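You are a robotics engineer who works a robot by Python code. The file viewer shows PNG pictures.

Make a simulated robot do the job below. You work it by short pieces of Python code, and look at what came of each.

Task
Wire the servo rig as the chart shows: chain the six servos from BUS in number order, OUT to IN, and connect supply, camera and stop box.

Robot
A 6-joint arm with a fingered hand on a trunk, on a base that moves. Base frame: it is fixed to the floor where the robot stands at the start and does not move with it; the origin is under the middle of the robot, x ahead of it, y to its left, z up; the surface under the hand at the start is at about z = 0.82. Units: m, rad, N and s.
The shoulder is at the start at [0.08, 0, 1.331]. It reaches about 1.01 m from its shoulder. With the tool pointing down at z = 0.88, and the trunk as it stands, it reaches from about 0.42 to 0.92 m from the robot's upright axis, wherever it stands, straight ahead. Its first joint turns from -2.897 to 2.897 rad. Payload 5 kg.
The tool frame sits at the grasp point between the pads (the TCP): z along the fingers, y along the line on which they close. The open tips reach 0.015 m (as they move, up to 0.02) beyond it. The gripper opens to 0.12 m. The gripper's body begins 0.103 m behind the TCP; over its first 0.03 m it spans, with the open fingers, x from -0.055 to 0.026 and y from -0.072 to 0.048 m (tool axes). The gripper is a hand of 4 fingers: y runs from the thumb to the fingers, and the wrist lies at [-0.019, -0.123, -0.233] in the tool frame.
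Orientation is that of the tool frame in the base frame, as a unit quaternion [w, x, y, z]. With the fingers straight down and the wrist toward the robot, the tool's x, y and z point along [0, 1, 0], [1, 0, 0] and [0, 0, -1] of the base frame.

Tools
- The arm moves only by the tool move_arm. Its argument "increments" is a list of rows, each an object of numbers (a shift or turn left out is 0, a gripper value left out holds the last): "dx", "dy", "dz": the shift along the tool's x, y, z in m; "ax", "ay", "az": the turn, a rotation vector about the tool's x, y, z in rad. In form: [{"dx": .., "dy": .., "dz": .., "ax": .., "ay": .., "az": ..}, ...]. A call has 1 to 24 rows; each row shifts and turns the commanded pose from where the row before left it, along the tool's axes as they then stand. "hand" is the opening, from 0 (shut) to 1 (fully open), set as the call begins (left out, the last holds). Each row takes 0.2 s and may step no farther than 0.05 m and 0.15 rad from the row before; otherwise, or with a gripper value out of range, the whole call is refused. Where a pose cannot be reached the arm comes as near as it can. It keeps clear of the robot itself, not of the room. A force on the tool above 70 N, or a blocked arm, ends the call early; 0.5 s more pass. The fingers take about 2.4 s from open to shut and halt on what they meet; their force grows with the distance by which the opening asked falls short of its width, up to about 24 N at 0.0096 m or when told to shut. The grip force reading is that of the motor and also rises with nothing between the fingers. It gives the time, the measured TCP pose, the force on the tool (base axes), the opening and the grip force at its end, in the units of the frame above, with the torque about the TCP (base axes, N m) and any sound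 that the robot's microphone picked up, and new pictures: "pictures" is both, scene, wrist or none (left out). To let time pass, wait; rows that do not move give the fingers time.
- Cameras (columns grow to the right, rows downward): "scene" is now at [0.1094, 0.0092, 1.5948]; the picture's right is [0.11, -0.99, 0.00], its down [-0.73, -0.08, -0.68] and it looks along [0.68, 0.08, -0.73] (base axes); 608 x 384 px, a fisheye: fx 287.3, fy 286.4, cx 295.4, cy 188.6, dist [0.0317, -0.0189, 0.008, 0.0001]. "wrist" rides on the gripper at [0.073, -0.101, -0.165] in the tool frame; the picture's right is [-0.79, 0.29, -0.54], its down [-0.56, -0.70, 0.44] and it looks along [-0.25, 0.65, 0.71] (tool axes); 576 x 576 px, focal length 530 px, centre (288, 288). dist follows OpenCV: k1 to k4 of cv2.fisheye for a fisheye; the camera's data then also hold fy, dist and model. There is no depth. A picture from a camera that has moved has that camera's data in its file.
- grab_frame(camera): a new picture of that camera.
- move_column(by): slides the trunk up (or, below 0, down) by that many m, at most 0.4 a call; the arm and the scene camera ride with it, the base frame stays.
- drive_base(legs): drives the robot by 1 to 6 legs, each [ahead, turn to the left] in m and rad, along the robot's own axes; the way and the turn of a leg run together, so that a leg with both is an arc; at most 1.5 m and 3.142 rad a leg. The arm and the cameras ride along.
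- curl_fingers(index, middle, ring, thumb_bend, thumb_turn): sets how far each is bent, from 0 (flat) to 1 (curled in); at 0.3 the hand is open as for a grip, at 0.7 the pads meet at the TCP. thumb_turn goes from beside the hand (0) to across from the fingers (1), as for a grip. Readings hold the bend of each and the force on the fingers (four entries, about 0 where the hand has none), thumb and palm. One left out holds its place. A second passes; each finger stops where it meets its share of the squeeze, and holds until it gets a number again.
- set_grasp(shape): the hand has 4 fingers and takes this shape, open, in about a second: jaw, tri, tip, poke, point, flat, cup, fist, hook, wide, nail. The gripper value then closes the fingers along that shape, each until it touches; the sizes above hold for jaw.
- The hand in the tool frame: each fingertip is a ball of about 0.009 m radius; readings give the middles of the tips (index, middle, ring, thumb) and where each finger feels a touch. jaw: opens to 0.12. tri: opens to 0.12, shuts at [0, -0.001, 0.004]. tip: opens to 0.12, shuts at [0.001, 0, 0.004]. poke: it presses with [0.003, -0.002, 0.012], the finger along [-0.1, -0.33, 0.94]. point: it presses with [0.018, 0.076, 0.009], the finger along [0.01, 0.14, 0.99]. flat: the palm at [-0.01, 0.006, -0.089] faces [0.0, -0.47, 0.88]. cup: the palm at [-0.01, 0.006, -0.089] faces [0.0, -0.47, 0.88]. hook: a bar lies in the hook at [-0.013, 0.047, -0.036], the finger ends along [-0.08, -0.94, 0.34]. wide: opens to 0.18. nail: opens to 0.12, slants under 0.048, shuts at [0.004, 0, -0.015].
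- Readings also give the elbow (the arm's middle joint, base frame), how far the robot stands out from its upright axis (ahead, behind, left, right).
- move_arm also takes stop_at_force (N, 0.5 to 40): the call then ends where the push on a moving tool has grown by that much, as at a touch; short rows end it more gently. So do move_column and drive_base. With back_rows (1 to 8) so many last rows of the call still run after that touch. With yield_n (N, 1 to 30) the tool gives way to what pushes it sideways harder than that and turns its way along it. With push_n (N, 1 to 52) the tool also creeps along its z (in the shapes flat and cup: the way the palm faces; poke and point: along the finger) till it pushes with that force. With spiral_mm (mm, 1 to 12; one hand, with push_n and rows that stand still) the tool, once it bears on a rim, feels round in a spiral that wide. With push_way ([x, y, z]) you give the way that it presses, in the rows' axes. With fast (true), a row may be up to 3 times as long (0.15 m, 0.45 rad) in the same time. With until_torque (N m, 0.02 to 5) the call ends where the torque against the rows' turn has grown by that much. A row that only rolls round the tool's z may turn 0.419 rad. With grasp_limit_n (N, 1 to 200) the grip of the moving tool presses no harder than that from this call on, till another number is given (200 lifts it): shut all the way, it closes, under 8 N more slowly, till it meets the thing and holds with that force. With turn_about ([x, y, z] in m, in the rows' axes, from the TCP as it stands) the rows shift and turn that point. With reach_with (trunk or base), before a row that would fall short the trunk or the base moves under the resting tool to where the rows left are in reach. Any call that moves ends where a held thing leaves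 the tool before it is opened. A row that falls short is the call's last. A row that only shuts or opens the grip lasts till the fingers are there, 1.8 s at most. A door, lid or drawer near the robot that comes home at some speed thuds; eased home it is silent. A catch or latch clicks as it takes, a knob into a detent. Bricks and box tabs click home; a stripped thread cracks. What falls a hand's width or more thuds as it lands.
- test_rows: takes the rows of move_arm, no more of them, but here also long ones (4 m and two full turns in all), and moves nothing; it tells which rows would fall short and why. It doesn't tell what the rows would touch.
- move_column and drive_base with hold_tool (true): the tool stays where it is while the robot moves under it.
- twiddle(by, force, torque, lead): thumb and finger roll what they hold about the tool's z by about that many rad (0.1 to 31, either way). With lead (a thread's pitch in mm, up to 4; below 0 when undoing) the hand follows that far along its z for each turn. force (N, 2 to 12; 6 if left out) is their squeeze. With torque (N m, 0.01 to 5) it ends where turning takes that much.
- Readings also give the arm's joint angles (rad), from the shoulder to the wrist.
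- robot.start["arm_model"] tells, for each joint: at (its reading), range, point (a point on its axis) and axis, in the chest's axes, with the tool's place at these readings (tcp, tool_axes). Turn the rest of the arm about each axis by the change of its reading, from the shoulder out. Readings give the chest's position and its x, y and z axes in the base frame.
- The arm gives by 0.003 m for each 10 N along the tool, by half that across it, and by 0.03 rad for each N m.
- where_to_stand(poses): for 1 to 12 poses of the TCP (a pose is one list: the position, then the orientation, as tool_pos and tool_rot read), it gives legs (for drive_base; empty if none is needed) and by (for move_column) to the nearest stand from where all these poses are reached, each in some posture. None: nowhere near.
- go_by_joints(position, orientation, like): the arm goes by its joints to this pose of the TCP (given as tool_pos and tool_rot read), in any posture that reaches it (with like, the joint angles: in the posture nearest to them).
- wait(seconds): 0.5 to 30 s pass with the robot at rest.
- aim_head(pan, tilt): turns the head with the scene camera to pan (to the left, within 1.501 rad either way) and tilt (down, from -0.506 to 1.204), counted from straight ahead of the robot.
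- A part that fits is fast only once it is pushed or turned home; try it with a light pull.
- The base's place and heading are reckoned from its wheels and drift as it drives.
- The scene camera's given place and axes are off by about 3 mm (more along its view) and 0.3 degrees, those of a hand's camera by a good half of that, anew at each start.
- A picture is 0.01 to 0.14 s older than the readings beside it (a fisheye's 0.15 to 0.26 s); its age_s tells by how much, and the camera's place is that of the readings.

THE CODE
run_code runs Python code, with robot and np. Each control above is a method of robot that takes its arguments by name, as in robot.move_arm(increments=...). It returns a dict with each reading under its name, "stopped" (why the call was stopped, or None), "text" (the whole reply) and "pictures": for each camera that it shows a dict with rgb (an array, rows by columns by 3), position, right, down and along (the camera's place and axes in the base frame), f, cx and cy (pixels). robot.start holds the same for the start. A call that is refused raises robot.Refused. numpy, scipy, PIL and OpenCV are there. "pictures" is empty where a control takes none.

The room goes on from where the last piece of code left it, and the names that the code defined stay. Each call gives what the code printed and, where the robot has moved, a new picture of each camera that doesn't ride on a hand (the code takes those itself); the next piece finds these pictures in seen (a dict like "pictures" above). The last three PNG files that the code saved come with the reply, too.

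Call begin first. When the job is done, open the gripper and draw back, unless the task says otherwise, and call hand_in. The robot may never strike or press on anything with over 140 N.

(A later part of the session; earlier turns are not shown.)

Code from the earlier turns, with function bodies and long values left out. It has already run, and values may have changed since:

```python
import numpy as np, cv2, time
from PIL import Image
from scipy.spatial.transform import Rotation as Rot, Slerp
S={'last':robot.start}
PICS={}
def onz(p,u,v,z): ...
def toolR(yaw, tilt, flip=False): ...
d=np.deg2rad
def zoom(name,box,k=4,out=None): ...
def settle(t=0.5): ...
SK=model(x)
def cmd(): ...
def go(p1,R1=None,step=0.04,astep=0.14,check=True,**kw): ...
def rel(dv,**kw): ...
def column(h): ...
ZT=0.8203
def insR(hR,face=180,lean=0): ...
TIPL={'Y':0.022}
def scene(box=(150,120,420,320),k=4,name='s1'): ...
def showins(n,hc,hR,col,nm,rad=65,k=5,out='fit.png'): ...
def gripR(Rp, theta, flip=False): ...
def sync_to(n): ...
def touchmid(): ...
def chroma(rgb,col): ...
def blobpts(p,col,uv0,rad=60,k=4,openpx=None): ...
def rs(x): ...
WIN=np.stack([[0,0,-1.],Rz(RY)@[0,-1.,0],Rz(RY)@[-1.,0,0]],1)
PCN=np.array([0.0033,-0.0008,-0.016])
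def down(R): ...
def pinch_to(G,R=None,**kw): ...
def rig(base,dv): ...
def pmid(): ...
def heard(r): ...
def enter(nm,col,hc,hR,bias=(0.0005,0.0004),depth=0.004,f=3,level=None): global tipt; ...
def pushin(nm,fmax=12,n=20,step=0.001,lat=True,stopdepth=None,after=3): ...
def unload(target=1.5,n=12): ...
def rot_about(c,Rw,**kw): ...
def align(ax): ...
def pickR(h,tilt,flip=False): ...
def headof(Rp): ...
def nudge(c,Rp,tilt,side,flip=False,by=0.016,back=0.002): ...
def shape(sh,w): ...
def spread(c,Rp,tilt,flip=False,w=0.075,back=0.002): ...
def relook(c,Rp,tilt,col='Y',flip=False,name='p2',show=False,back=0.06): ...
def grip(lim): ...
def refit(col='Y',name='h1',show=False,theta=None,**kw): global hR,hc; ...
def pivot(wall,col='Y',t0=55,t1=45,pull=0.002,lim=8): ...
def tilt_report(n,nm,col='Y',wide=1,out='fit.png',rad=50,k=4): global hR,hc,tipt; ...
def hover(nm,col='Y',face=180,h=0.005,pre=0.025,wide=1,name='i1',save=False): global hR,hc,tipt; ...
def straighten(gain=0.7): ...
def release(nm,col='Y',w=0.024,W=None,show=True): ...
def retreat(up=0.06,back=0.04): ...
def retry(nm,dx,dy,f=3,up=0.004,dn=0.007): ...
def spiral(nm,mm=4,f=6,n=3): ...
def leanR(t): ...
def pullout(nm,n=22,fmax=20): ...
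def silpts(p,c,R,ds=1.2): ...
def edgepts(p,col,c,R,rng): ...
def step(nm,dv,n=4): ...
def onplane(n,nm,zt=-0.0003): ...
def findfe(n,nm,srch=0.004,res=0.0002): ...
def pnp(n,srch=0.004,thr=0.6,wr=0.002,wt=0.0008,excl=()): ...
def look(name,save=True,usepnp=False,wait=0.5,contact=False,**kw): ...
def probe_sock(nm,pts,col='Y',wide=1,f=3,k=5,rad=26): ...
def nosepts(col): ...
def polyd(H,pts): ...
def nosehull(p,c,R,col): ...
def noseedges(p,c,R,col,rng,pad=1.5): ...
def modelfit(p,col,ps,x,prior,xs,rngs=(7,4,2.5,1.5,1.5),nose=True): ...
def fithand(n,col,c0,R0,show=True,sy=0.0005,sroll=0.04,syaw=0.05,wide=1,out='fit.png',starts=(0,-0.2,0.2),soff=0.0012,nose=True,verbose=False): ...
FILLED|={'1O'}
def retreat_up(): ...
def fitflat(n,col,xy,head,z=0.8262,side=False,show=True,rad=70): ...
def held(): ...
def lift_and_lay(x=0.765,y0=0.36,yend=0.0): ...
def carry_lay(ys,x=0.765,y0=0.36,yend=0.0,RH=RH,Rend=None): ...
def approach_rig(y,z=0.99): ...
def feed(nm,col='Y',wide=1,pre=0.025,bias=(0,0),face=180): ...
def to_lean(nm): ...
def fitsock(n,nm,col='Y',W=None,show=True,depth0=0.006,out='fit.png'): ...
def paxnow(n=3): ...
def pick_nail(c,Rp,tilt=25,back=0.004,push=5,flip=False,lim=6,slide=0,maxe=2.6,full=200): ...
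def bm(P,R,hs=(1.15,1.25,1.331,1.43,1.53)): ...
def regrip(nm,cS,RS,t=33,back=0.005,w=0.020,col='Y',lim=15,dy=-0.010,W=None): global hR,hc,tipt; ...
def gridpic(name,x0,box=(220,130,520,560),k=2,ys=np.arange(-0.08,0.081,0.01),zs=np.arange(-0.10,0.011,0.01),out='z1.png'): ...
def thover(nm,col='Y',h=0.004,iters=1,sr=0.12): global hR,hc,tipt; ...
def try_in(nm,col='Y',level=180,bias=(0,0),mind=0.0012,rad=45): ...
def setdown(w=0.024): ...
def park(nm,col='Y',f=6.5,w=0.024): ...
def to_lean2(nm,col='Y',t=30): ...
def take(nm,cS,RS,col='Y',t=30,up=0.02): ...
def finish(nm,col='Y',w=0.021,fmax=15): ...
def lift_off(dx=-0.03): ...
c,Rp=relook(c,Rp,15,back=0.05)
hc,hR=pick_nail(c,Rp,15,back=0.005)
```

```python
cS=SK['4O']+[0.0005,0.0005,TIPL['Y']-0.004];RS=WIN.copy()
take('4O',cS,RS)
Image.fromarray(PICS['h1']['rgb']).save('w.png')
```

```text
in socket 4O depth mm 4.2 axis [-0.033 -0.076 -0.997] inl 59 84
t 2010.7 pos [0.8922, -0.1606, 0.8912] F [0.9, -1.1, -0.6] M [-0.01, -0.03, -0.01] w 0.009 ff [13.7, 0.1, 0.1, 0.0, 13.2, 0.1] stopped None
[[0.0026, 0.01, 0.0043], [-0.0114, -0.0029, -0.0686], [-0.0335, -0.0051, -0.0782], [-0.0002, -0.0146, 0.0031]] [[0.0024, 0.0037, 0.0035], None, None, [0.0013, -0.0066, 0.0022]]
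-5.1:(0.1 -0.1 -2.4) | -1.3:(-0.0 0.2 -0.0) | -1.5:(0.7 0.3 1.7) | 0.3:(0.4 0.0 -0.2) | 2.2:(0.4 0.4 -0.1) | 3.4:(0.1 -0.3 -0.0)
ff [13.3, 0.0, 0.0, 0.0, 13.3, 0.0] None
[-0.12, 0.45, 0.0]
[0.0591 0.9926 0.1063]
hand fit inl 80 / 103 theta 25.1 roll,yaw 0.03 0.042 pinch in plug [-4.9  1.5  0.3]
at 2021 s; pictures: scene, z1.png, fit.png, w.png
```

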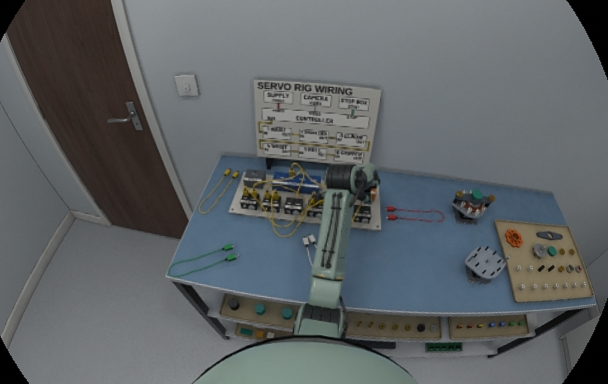

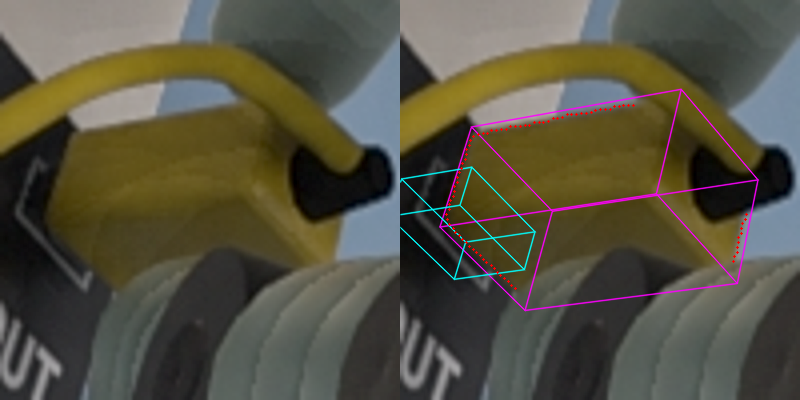

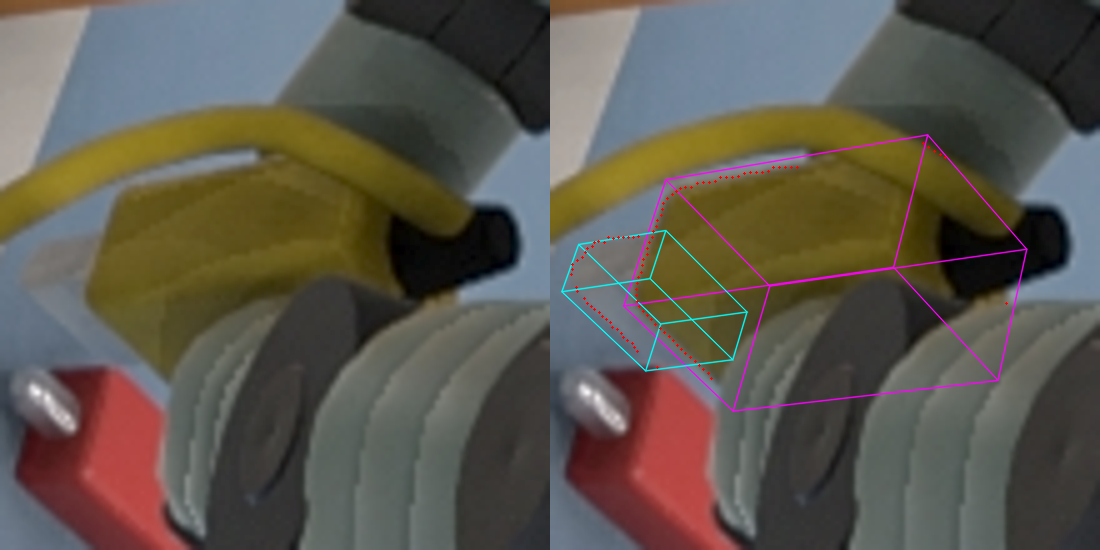

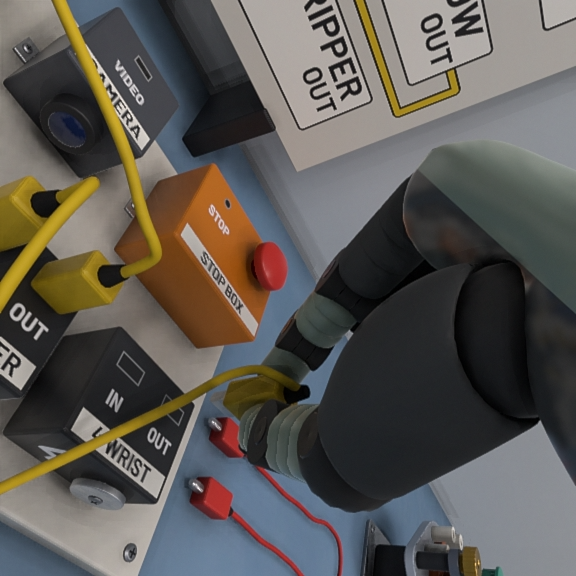

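```python
Ri=insR(hR,180);tipt=hc+hR[:,0]*TIPL['Y']
go(rig(SK['4O'],[-0.06,0.0,0.08])-Ri@tipt,Ri,step=0.01,astep=0.04)
go(rig(SK['6I'],[-0.10,0.0,0.09])-Ri@tipt,Ri,step=0.01);r=settle();print(r['mean force'])
go(rig(SK['5O'],[-0.09,0.0,0.08])-Ri@tipt,Ri,step=0.01);r=settle();print(r['mean force'])
r=go(rig(SK['5O'],[-0.045,0.0,0.045])-Ri@tipt,Ri,step=0.005,stop_at_force=3);r=settle();print(r['mean force'])
S['pax']=paxnow();refit('Y',show=True,wide=2,sroll=0.12,syaw=0.12);Image.fromarray(PICS['h1']['rgb']).save('w.png');scene()
```

```text
[0.15, -0.14, -0.15]
[-0.07, 0.07, 0.04]
[0.05, 0.09, 0.26]
hand fit inl 64 / 80 theta 25.1 roll,yaw 0.038 -0.023 pinch in plug [-4.6  1.6  0.2]
at 2035 s; pictures: scene, fit.png, w.png, s1.png
```

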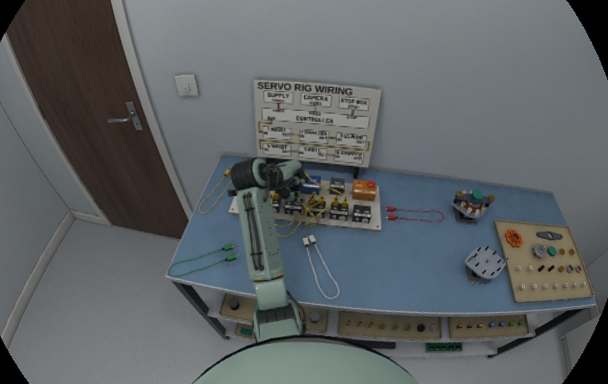

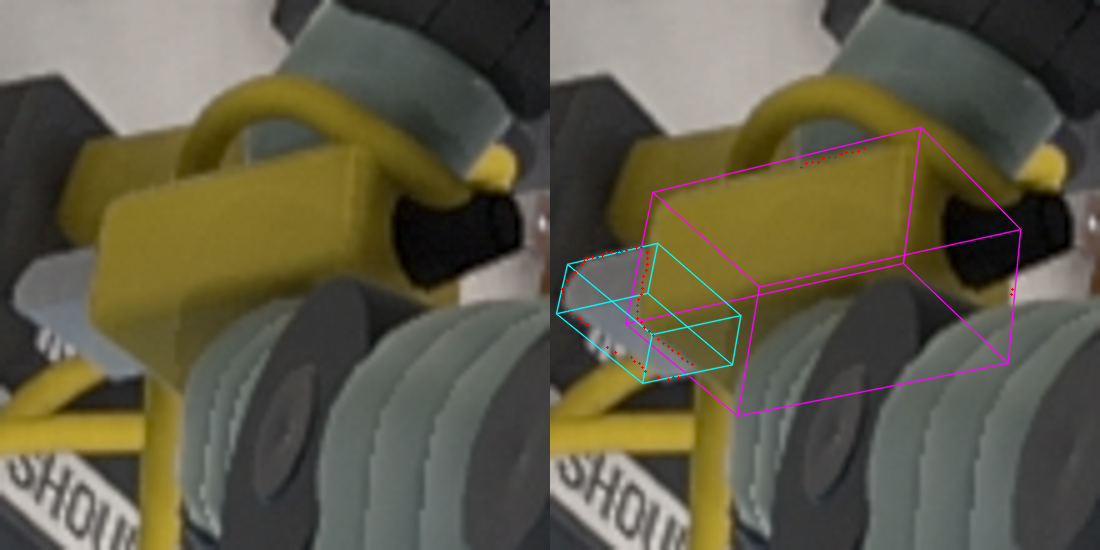

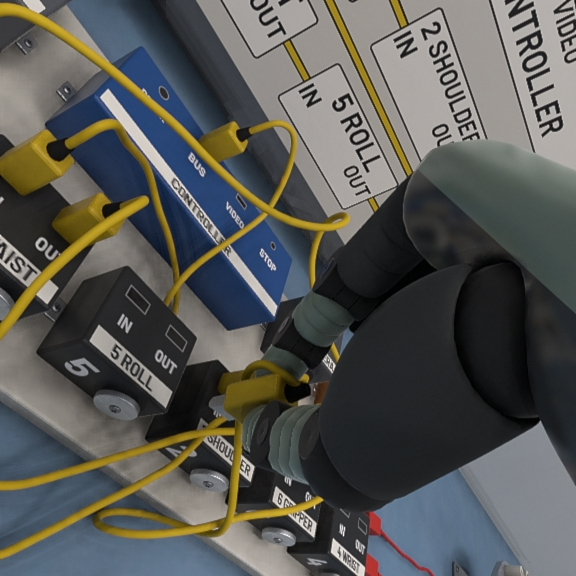

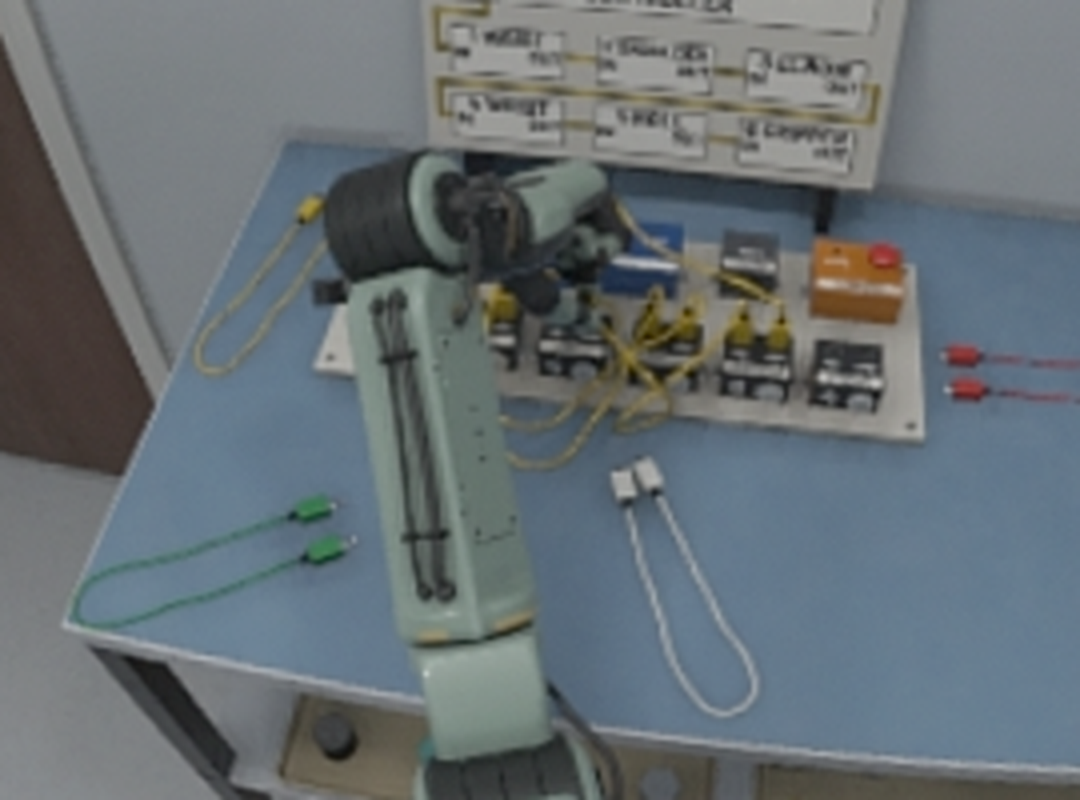

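```python
Ri=insR(hR,180);tipt=hc+hR[:,0]*TIPL['Y']
for dx,z in ((-0.03,0.02),(-0.015,0.012),(0.0,0.010)):
    r=go(rig(SK['5O'],[dx,0.0,z])-Ri@tipt,Ri,step=0.003,astep=0.03,stop_at_force=3,free=False);r=settle();print(r['mean force'],r['finger forces'])
thover('5O');print(S['last']['mean force'])
Image.fromarray(PICS['i1']['rgb']).save('w.png')
```

```text
[-0.06, 0.0, -0.33] [13.1, 0.0, 0.1, 0.0, 13.0, 0.0]
[-0.02, -0.37, 0.1] [13.1, 0.0, 0.1, 0.1, 13.1, 0.0]
[-0.29, -0.38, 0.01] [13.0, 0.0, 0.0, 0.0, 13.1, 0.1]
hand fit inl 80 / 99 theta 23.3 roll,yaw 0.053 -0.001 pinch in plug [-5.3  1.2  0.5]
tip-socket (rig frame, mm) [ 1.25 -1.2   3.74] axis [ 0.02  -0.031 -0.999] wide [ 0.011 -0.999  0.031]
[-0.07, 0.0, -0.27]
at 2044 s; pictures: scene, z1.png, w.png
```

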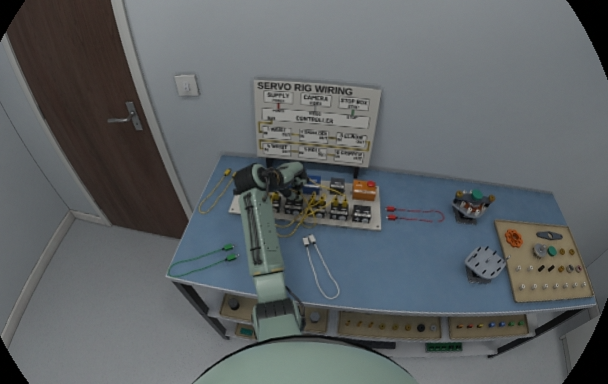

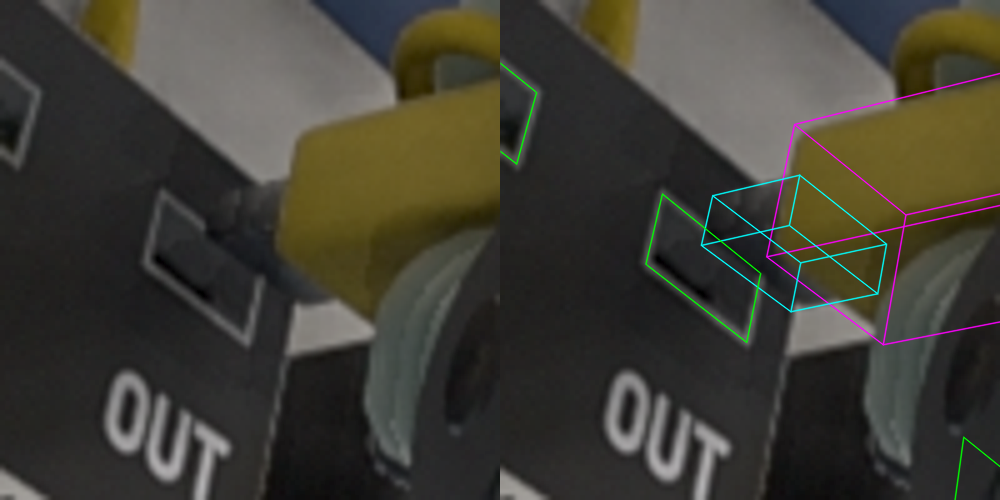

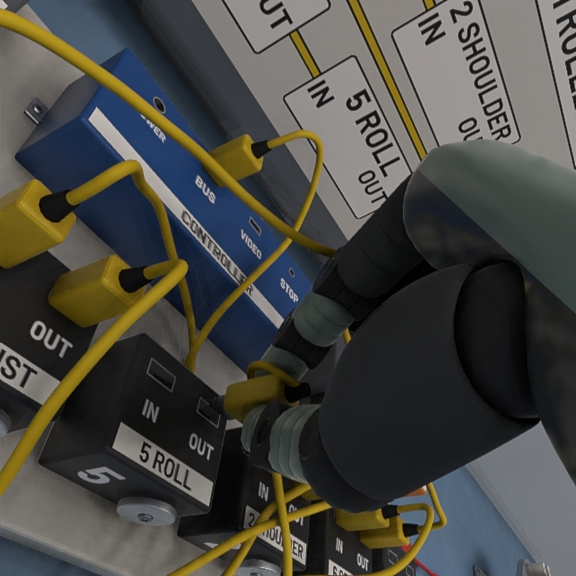

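```python
thover('5O')
if try_in('5O',mind=0.0008): finish('5O',w=0.018)
Image.fromarray(PICS['r1']['rgb']).save('w.png')
```

```text
hand fit inl 83 / 98 theta 22.8 roll,yaw 0.041 0.006 pinch in plug [-5.2  1.3  0.5]
tip-socket (rig frame, mm) [0.2  0.56 4.65] axis [ 0.007 -0.012 -1.   ] wide [-0.015 -1.     0.012]
t 2049.5 pos [0.9017, 0.0641, 0.8965] F [0.8, -0.4, 2.3] M [-0.02, 0.0, 0.02] w 0.009 ff [13.6, 0.0, 0.1, 0.0, 13.4, 0.0] stopped stopped in row 14: the force on the tool changed by as much as was asked; the commanded pose now lies on the row's line, as far along as the tool got
tip [ 0.   0.6 -0.7] F [0.8, -0.4, 2.3] None ff [13.6, 0.0, 0.1, 0.0, 13.4, 0.0] w 0.009 stop True
tip-socket (rig frame, mm) [-0.7   0.95 -0.97] axis [-0.     0.001 -1.   ] wide [-0.    -1.    -0.001]
[0.54, 0.14, 1.3]
-0.9:(0.4 -0.4 2.2) | -1.2:(0.8 -0.7 3.9) | -2.2:(0.4 -1.2 5.5) | -2.5:(0.6 -1.5 7.5) | -3.2:(0.7 -1.5 8.6) | -3.3:(0.7 -1.7 9.3) | -3.2:(1.2 -1.7 10.8) | -3.4:(0.6 -1.9 11.3) | -4.3:(1.3 -0.9 12.4) | -4.6:(1.6 -1.8 13.1) | -5.0:(1.5 -2.0 13.7) | -7.1:(2.4 -2.1 14.5) | -7.4:(2.2 -2.6 14.2) | -7.5:(2.4 -2.9 14.2) | -10.0:(3.5 -3.4 11.5) | -10.2:(3.3 -2.7 12.4) | -10.3:(3.0 -2.6 12.2) | -10.3:(1.9 -1.7 14.7) | -10.5:(1.5 -0.5 15.5)
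ff [14.2, 0.0, 0.1, 0.0, 15.9, 0.0] stopped None snap False
at 2067 s; pictures: scene, z1.png, w.png
```

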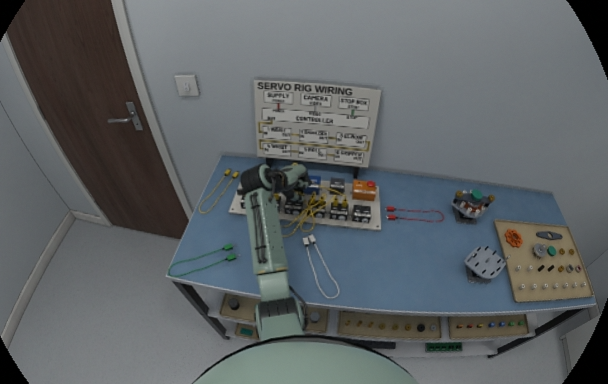

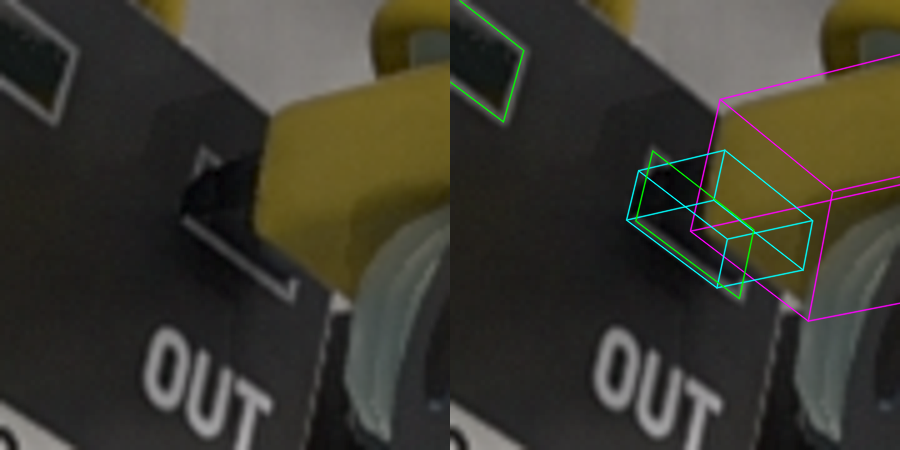

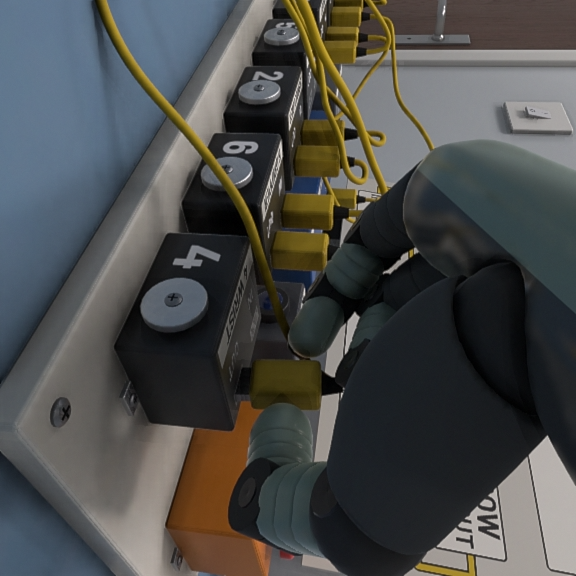

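```python
F=unload();print(F,S['last']['finger forces'],S['last']['gripper_width'],S['last'].get('touch'))
look('i2',usepnp=True,contact=True,save=False);e=showins('i2',hc,hR,'Y','5O',rad=65,k=4,out='z1.png')
```

```text
t 2068.2 pos [0.9067, 0.06, 0.887] F [0.0, 0.2, 12.1] M [0.11, 0.03, -0.07] w 0.0092 ff [13.9, 0.1, 0.1, 0.0, 16.2, 0.0] stopped None
t 2069.3 pos [0.9061, 0.0606, 0.8867] F [0.7, -0.2, 6.9] M [0.03, -0.03, 0.0] w 0.0092 ff [14.4, 0.1, 0.0, 0.0, 15.0, 0.0] stopped None
t 2070.2 pos [0.906, 0.0589, 0.8879] F [-0.5, -0.1, 4.6] M [0.04, 0.02, -0.02] w 0.009 ff [14.0, 0.0, 0.0, 0.0, 15.3, 0.1] stopped None
[-0.06  0.67  0.92] [13.5, 0.0, 0.1, 0.0, 14.1, 0.1] 0.0089 [[0.0021, 0.0068, 0.0037], None, None, [-0.0014, -0.0052, 0.0024]]
tip-socket (rig frame, mm) [ 3.39 -4.78 -8.51] axis [-0.     0.001 -1.   ] wide [-0.    -1.    -0.001]
at 2073 s; pictures: scene, z1.png
```

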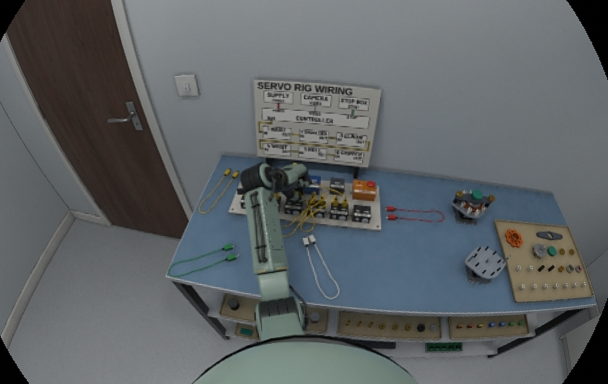

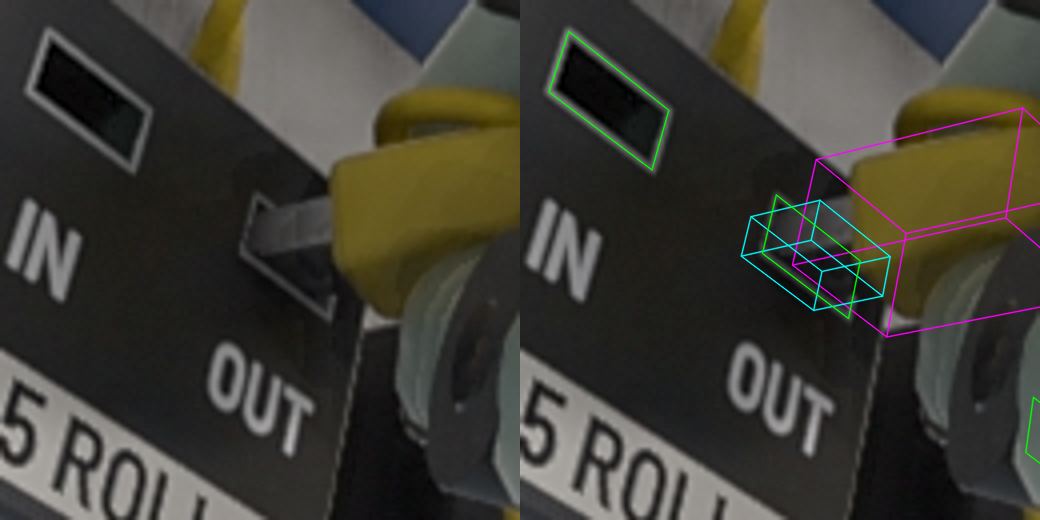

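```python
sync_to('i2');rel([0,0,0.012],step=0.003);S['pax']=paxnow();print(S['pax'])
look('h1',usepnp=True,save=False);sync_to('h1')
hc=hc-0.0065*hR[:,0]
hc,hR=fithand('h1','Y',hc,hR,wide=2,sroll=0.12,syaw=0.12,starts=(0,-0.25,0.25,-0.45,0.45),soff=0.003,verbose=True);S['pc']=pmid()
```

```text
[0.3236 0.9392 0.1144]
[(np.float64(-22.9), 83, 36.7), (np.float64(-22.9), 82, 36.7), (np.float64(-22.8), 84, 36.7), (np.float64(-22.8), 82, 36.7), (np.float64(-22.8), 81, 36.7), (np.float64(-22.8), 84, 36.8), (np.float64(-22.7), 83, 36.8), (np.float64(-10.9), 42, 29.8), (np.float64(-9.3), 39, 11.1), (np.float64(-8.6), 34, 9.6), (np.float64(-8.6), 36, -1.0), (np.float64(-8.4), 35, -0.9), (np.float64(-7.6), 29, 1.8), (np.float64(-6.9), 27, 10.8), (np.float64(-6.6), 28, 26.1)]
hand fit inl 83 / 104 theta 36.7 roll,yaw 0.04 -0.034 pinch in plug [-1.5  2.8  0.1]
at 2076 s; pictures: scene, fit.png
```

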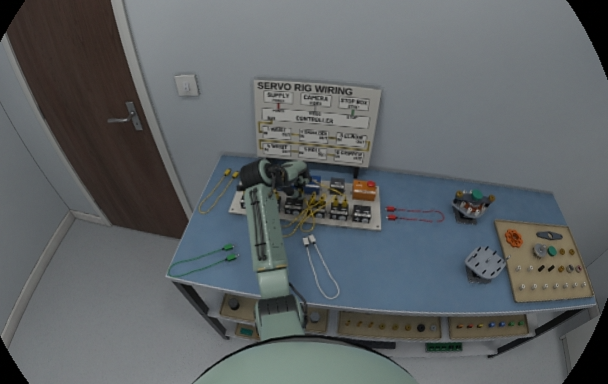

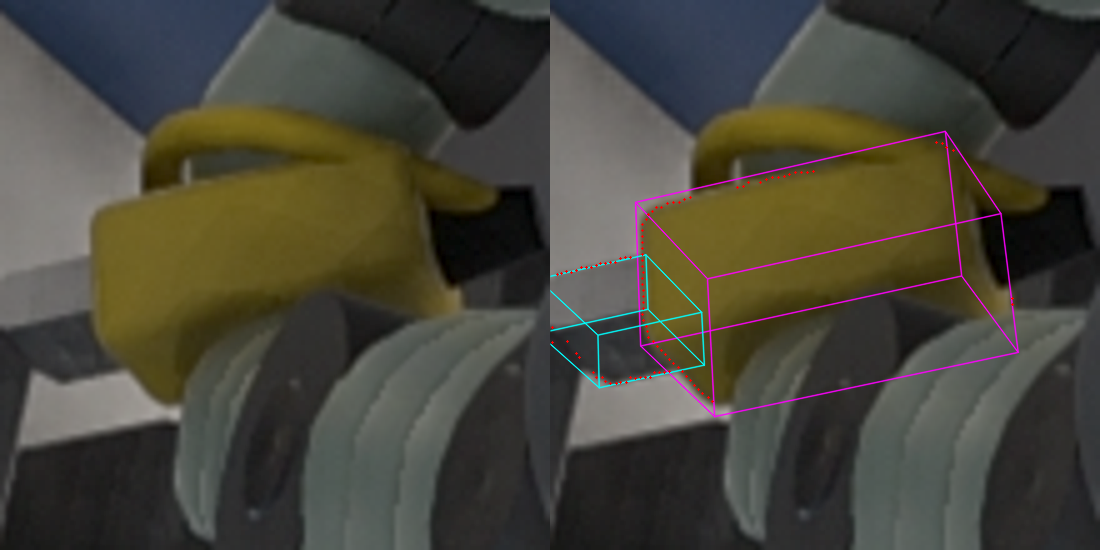

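```python
S['off']=0.0028
Ri=insR(hR,180);tipt=hc+hR[:,0]*TIPL['Y']
print('rot change deg',np.rad2deg(Rot.from_matrix(Ri@cmd()[1].T).as_rotvec()).round(1))
r=go(rig(SK['5O'],[0,0,0.012])-Ri@tipt,Ri,step=0.003,astep=0.025,free=False);r=settle();print(r['mean force'])
S['pax']=paxnow();print(S['pax'])
thover('5O',iters=2);print(S['last']['mean force'])
Image.fromarray(PICS['i1']['rgb']).save('w.png')
```

```text
rot change deg [-15.8  -8.2  -9.6]
[0.35, 0.0, -0.04]
[0.3236 0.9392 0.1144]
hand fit inl 92 / 109 theta 38.0 roll,yaw 0.019 -0.052 pinch in plug [-1.9  2.8  0.1]
tip-socket (rig frame, mm) [-0.5   0.87  4.4 ] axis [-0.019  0.025 -1.   ] wide [-0.015 -1.    -0.024]
hand fit inl 88 / 99 theta 37.7 roll,yaw 0.05 -0.05 pinch in plug [-1.5  3.2  0.3]
tip-socket (rig frame, mm) [1.   0.18 4.83] axis [-0.    -0.004 -1.   ] wide [ 0.032 -0.999  0.004]
[-0.11, 0.35, -0.07]
at 2084 s; pictures: scene, z1.png, w.png
```

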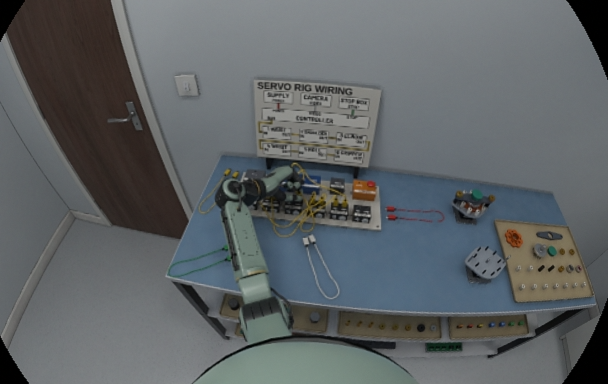

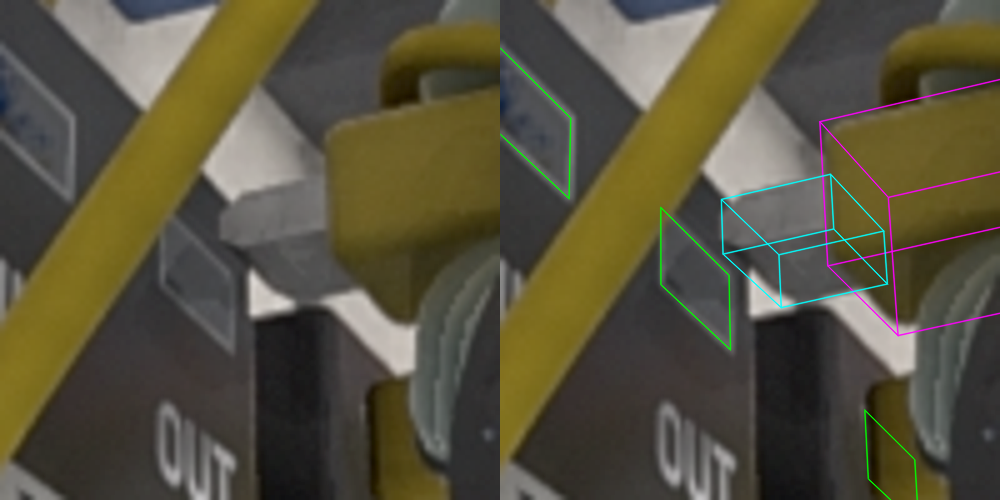

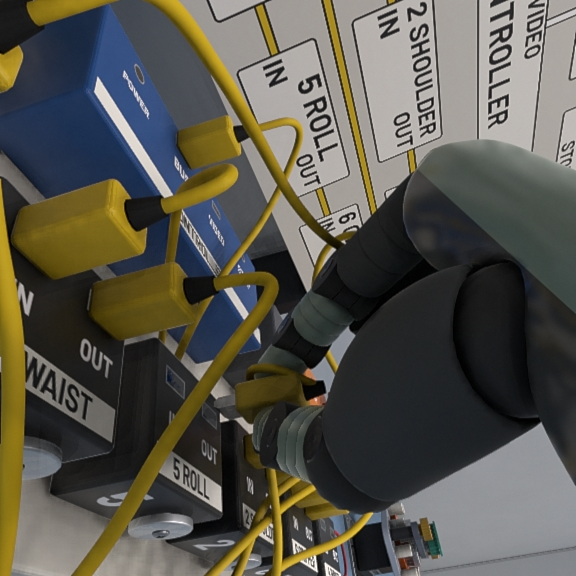

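```python
try_in('5O',bias=(0,-0.0003),rad=40)
```

```text
t 2086.7 pos [0.8997, 0.0654, 0.8896] F [1.0, 0.1, 0.7] M [0.01, 0.02, -0.01] w 0.0089 ff [14.0, 0.0, 0.1, 0.0, 13.6, 0.0] stopped stopped in row 11: the force on the tool changed by as much as was asked; the commanded pose now lies on the row's line, as far along as the tool got
tip [-1.1  0.9 -2.5] F [1.0, 0.1, 0.7] None ff [14.0, 0.0, 0.1, 0.0, 13.6, 0.0] w 0.0089 stop True
tip-socket (rig frame, mm) [-0.75  0.05 -1.62] axis [ 0.007 -0.002 -1.   ] wide [-0.001 -1.     0.002]
[0.66, -0.03, 1.11]
at 2087 s; pictures: scene, z1.png
```

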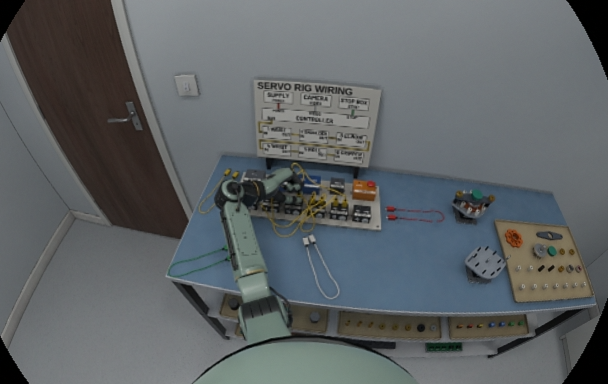

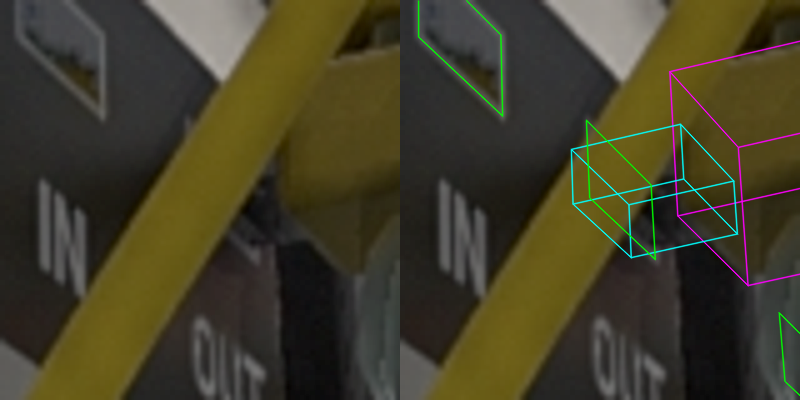

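```python
step('5O',[0.0005,0,0])
pushin('5O',fmax=6,n=7)
look('i2',usepnp=True,contact=True,save=False);e=showins('i2',hc,hR,'Y','5O',rad=45,k=5,out='z1.png')
```

```text
[ 0.1 -0.  -2.3] [-0.85, -0.15, 0.69] []
-1.6:(-0.5 0.3 2.3) | -1.9:(-0.3 0.4 3.7) | -2.5:(-1.1 0.2 4.1) | -3.3:(-0.5 -0.3 4.5) | -3.7:(-0.5 0.3 5.1) | -3.8:(-0.2 0.6 5.6) | -5.5:(-1.1 -0.1 7.0)
ff [13.3, 0.0, 0.1, 0.0, 14.2, 0.0] stopped None snap False
tip-socket (rig frame, mm) [ 0.69  0.43 -4.53] axis [ 0.009 -0.003 -1.   ] wide [-0.001 -1.     0.003]
at 2095 s; pictures: scene, z1.png
```

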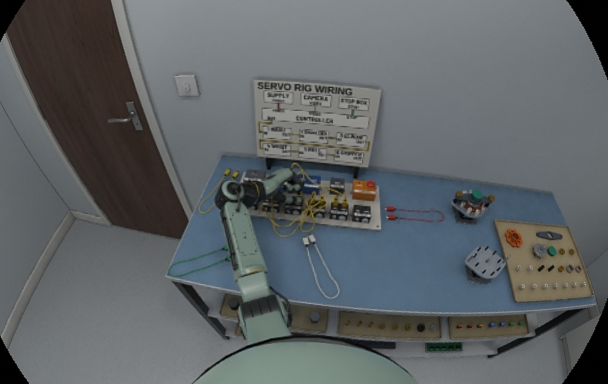

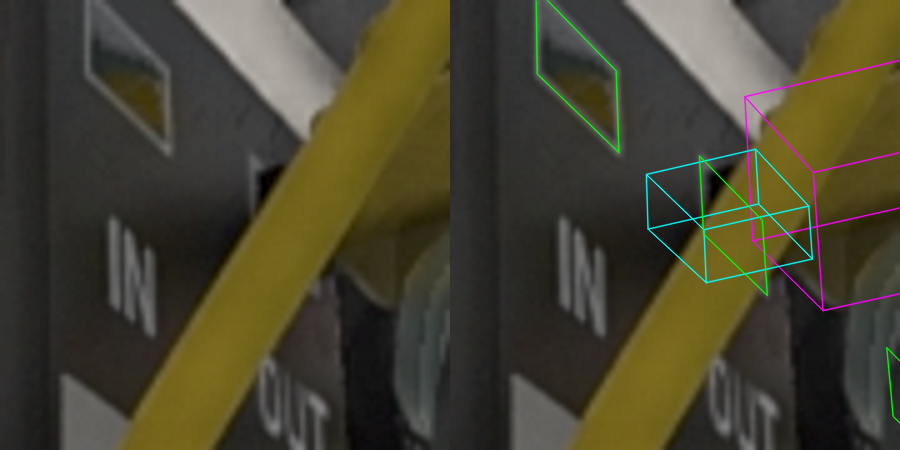

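```python
ok=pushin('5O',fmax=13.5,n=14,after=3)
if ok:
    FILLED.add('5O');release('5O',w=0.018);Image.fromarray(PICS['r1']['rgb']).save('w.png')
```

```text
-5.6:(-0.8 -0.5 7.2) | -5.6:(-0.1 -0.4 8.5) | -5.9:(-0.2 -0.5 9.0) | -9.5:(-0.3 0.3 6.7)heard: snap | -10.0:(0.4 -0.0 7.0) | -10.4:(0.2 -0.5 9.2) | -11.5:(0.0 -0.8 10.6)
ff [13.6, 0.0, 0.0, 0.0, 13.8, 0.0] stopped None snap True
t 2102.9 pos [0.9022, 0.0657, 0.8809] F [0.4, -0.5, 5.9] M [0.01, -0.04, 0.0] w 0.0089 ff [13.9, 0.1, 0.0, 0.1, 13.4, 0.0] stopped None
pnp: none
in socket 5O depth mm 1.1 axis [-0.004  0.029 -1.   ] inl 25 40
at 2106 s; pictures: scene, fit.png, w.png
```

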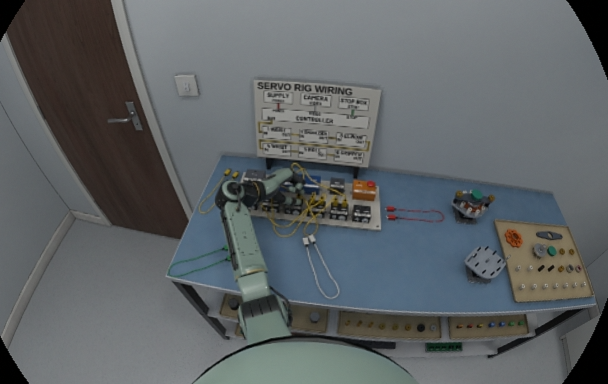

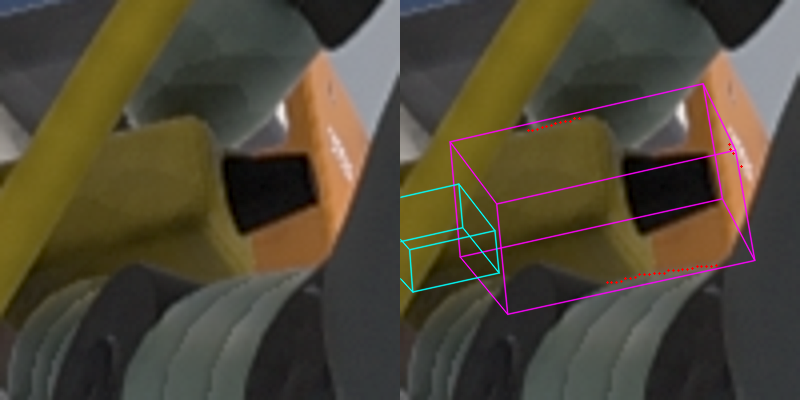

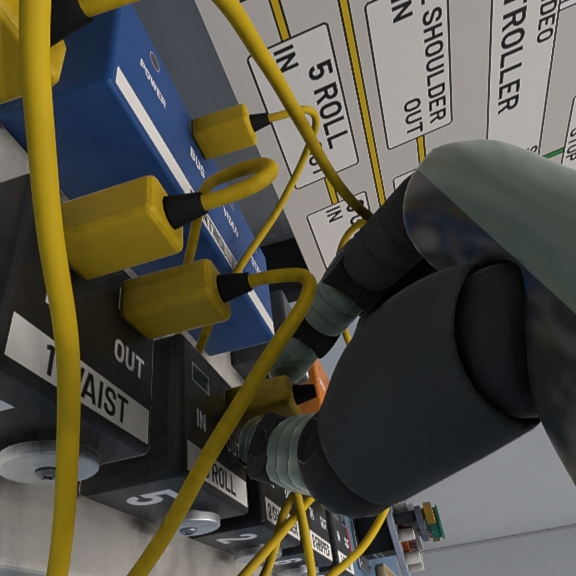

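```python
if lift_off(dx=-0.05):
    S['pc']=PCN.copy()
    pinch_to([0.78,0.05,1.02],toolR(d(90),d(10)),step=0.02,astep=0.1)
    shape('nail',0.026)
    pinch_to([0.75,-0.09,0.93],toolR(d(100),d(20)),step=0.02,astep=0.1)
    look('w',usepnp=True,save=False);sync_to('w');zoom('w',(0,0,400,330),3);scene()
```

```text
at 2124 s; pictures: scene, w_z.png, s1.png
```

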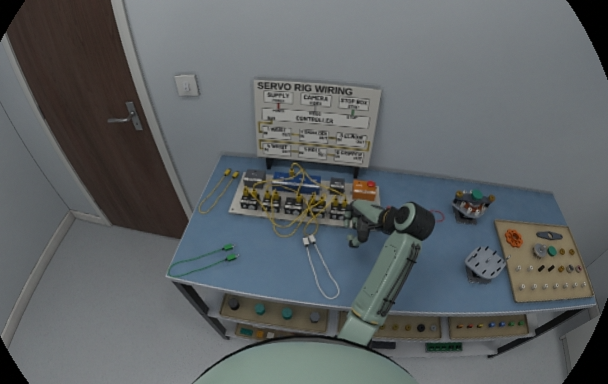

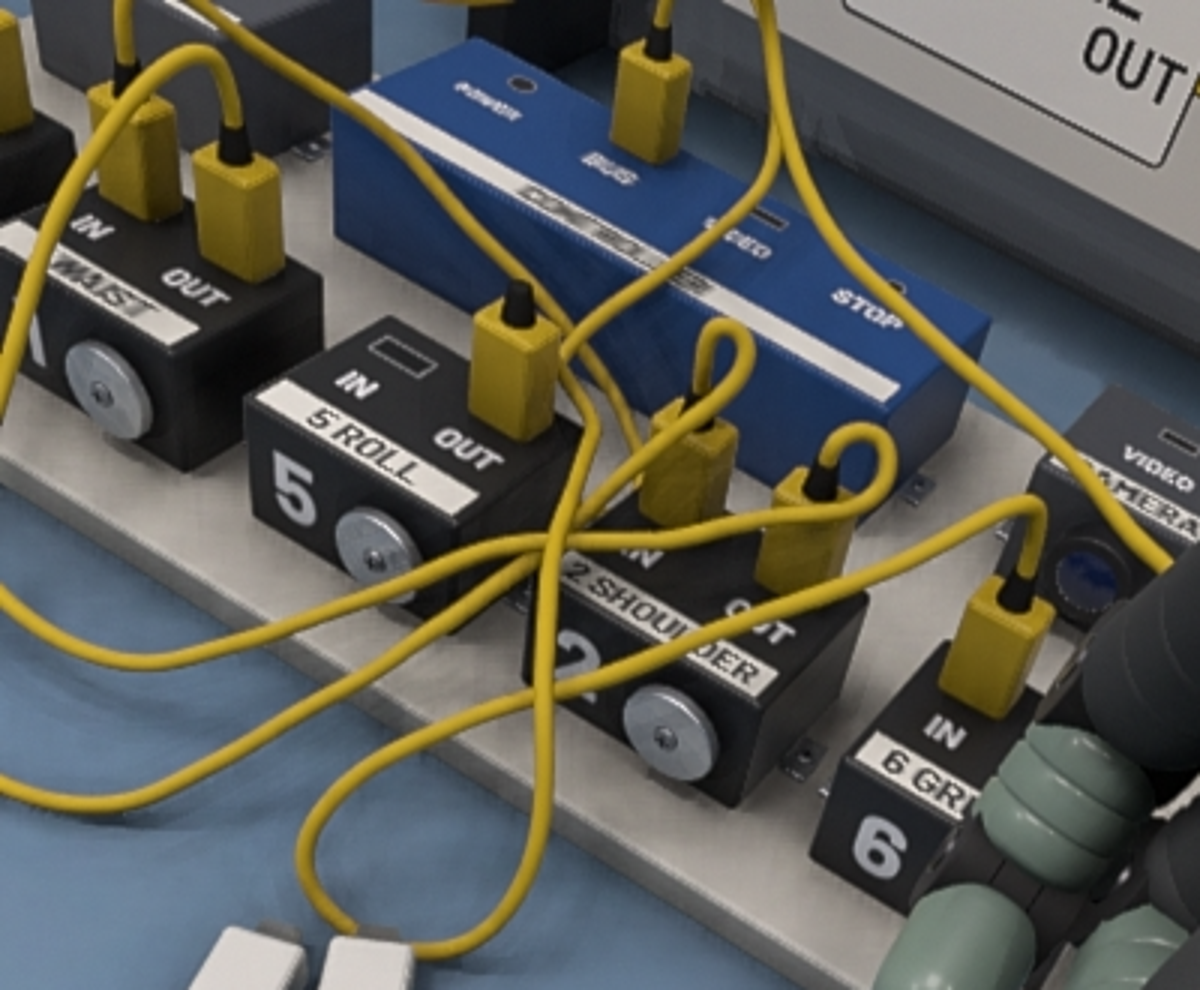

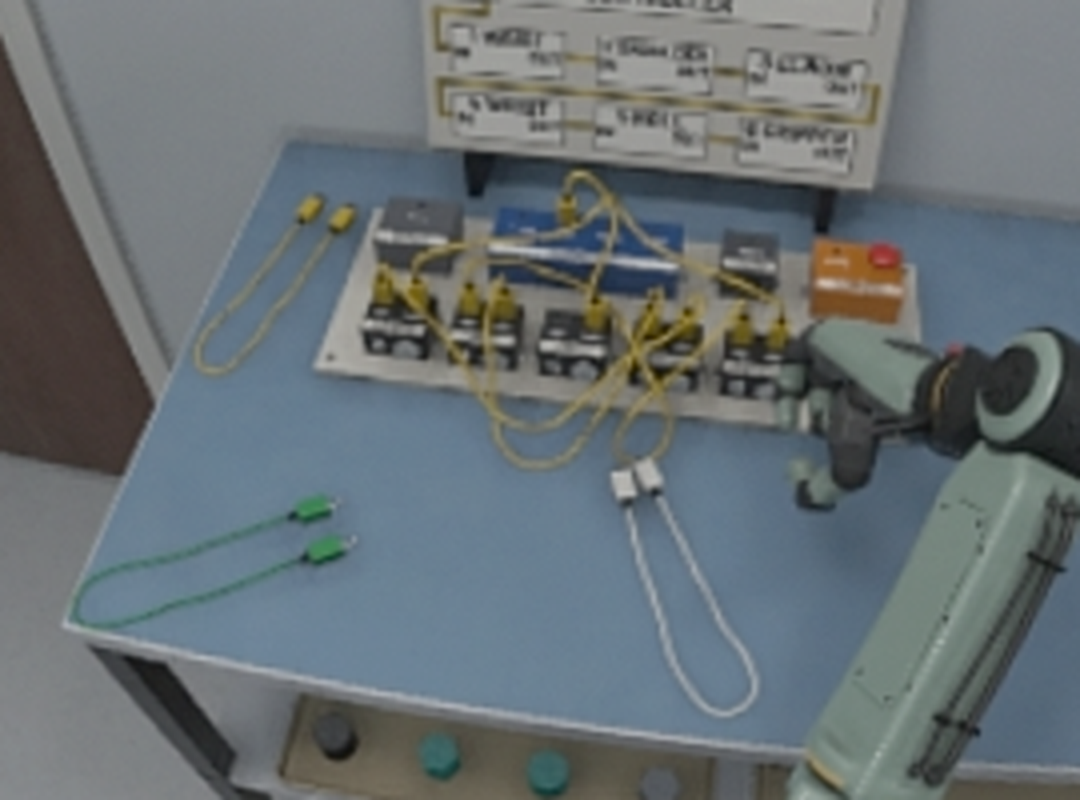

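```python
for t in (15,25,35):
    R=toolR(d(-14),d(t),True)
    print(t,[bm(np.array(p)-R@PCN,R) for p in ([1.05,0.36,0.83],[1.04,0.33,0.83],[1.08,0.35,0.87],[0.9,0.37,0.95])])
pinch_to([0.74,0.10,0.98],toolR(d(90),d(10)),step=0.025,astep=0.1)
pinch_to([0.80,0.33,0.98],toolR(d(-20),d(20),True),step=0.025,astep=0.1)
```

```text
15 [array([-1, -1, -1, -1, -1]), array([-1, -1, -1, -1, -1]), array([-1, -1, -1, -1, -1]), array([0.31, 0.47, 0.63, 0.86, 0.54])]
25 [array([-1, -1, -1, -1, -1]), array([ 0.56, -1.  , -1.  , -1.  , -1.  ]), array([-1, -1, -1, -1, -1]), array([0.36, 0.54, 0.71, 0.94, 0.77])]
35 [array([ 0.64, -1.  , -1.  , -1.  , -1.  ]), array([ 0.83,  0.58, -1.  , -1.  , -1.  ]), array([ 0.32, -1.  , -1.  , -1.  , -1.  ]), array([0.44, 0.63, 0.81, 1.06, 0.88])]
at 2129 s; pictures: scene
```

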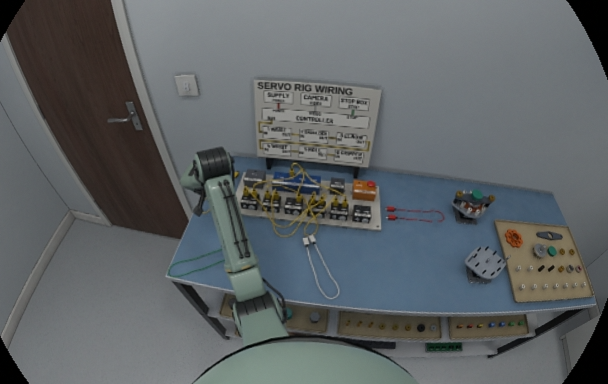

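```python
pinch_to([0.96,0.39,0.93],toolR(d(-14),d(35),True),step=0.02,astep=0.1)
look('p1',usepnp=False);print(S['last']['elbow'])
cA,RA,_=fitflat('p1','Y',[1.05,0.36],d(-14),show=False,rad=25)
cB,RB,_=fitflat('p1','Y',[1.04,0.33],d(-14),show=False,rad=25)
```

```text
[0.5278, 0.1417, 1.0673]
flat [1.0516 0.3624 0.8262] -17.5 inl 125 134
flat [1.0403 0.3262 0.8262] -17.5 inl 93 111
at 2132 s; pictures: scene, p1.png
```

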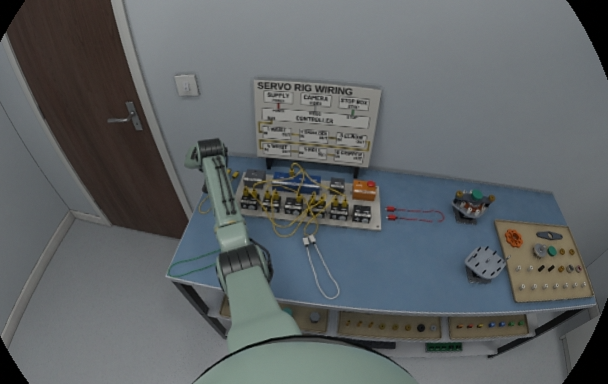

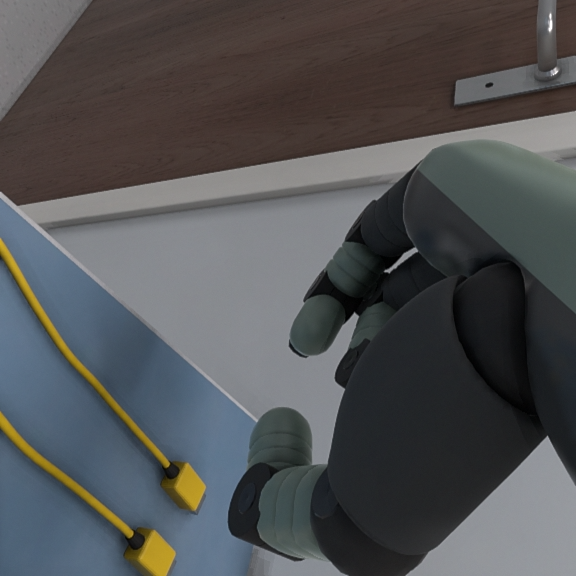

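```python
p=PICS['p1']
print([np.round(onz(p,u,v,ZT),3) for u,v in ((0,197),(120,305),(250,422),(252,560))])
for y in (0.3624,0.395):
    for t in (35,40):
        R=toolR(d(-15),d(t),True);print(y,t,bm(np.array([1.055,y,0.83])-R@PCN,R,hs=(1.10,1.15,1.2)),bm(np.array([1.055,y,0.89])-R@PCN,R,hs=(1.10,1.15,1.2)))
column(1.15);print(S['last']['elbow'],S['last']['joint angles'])
```

```text
[array([0.889, 0.434, 0.82 ]), array([0.966, 0.429, 0.82 ]), array([1.114, 0.42 , 0.82 ]), array([1.16 , 0.337, 0.82 ])]
0.3624 35 [0.67 0.58 0.41] [0.71 0.68 0.6 ]
0.3624 40 [0.78 0.71 0.58] [0.82 0.79 0.72]
0.395 35 [ 0.5   0.35 -1.  ] [0.56 0.51 0.39]
0.395 40 [0.65 0.55 0.33] [0.7  0.66 0.58]
[0.5671, 0.1611, 0.9498] [-0.48, 0.962, 0.0, 1.257, 0.157, -1.377, -1.025]
at 2135 s; pictures: scene
```

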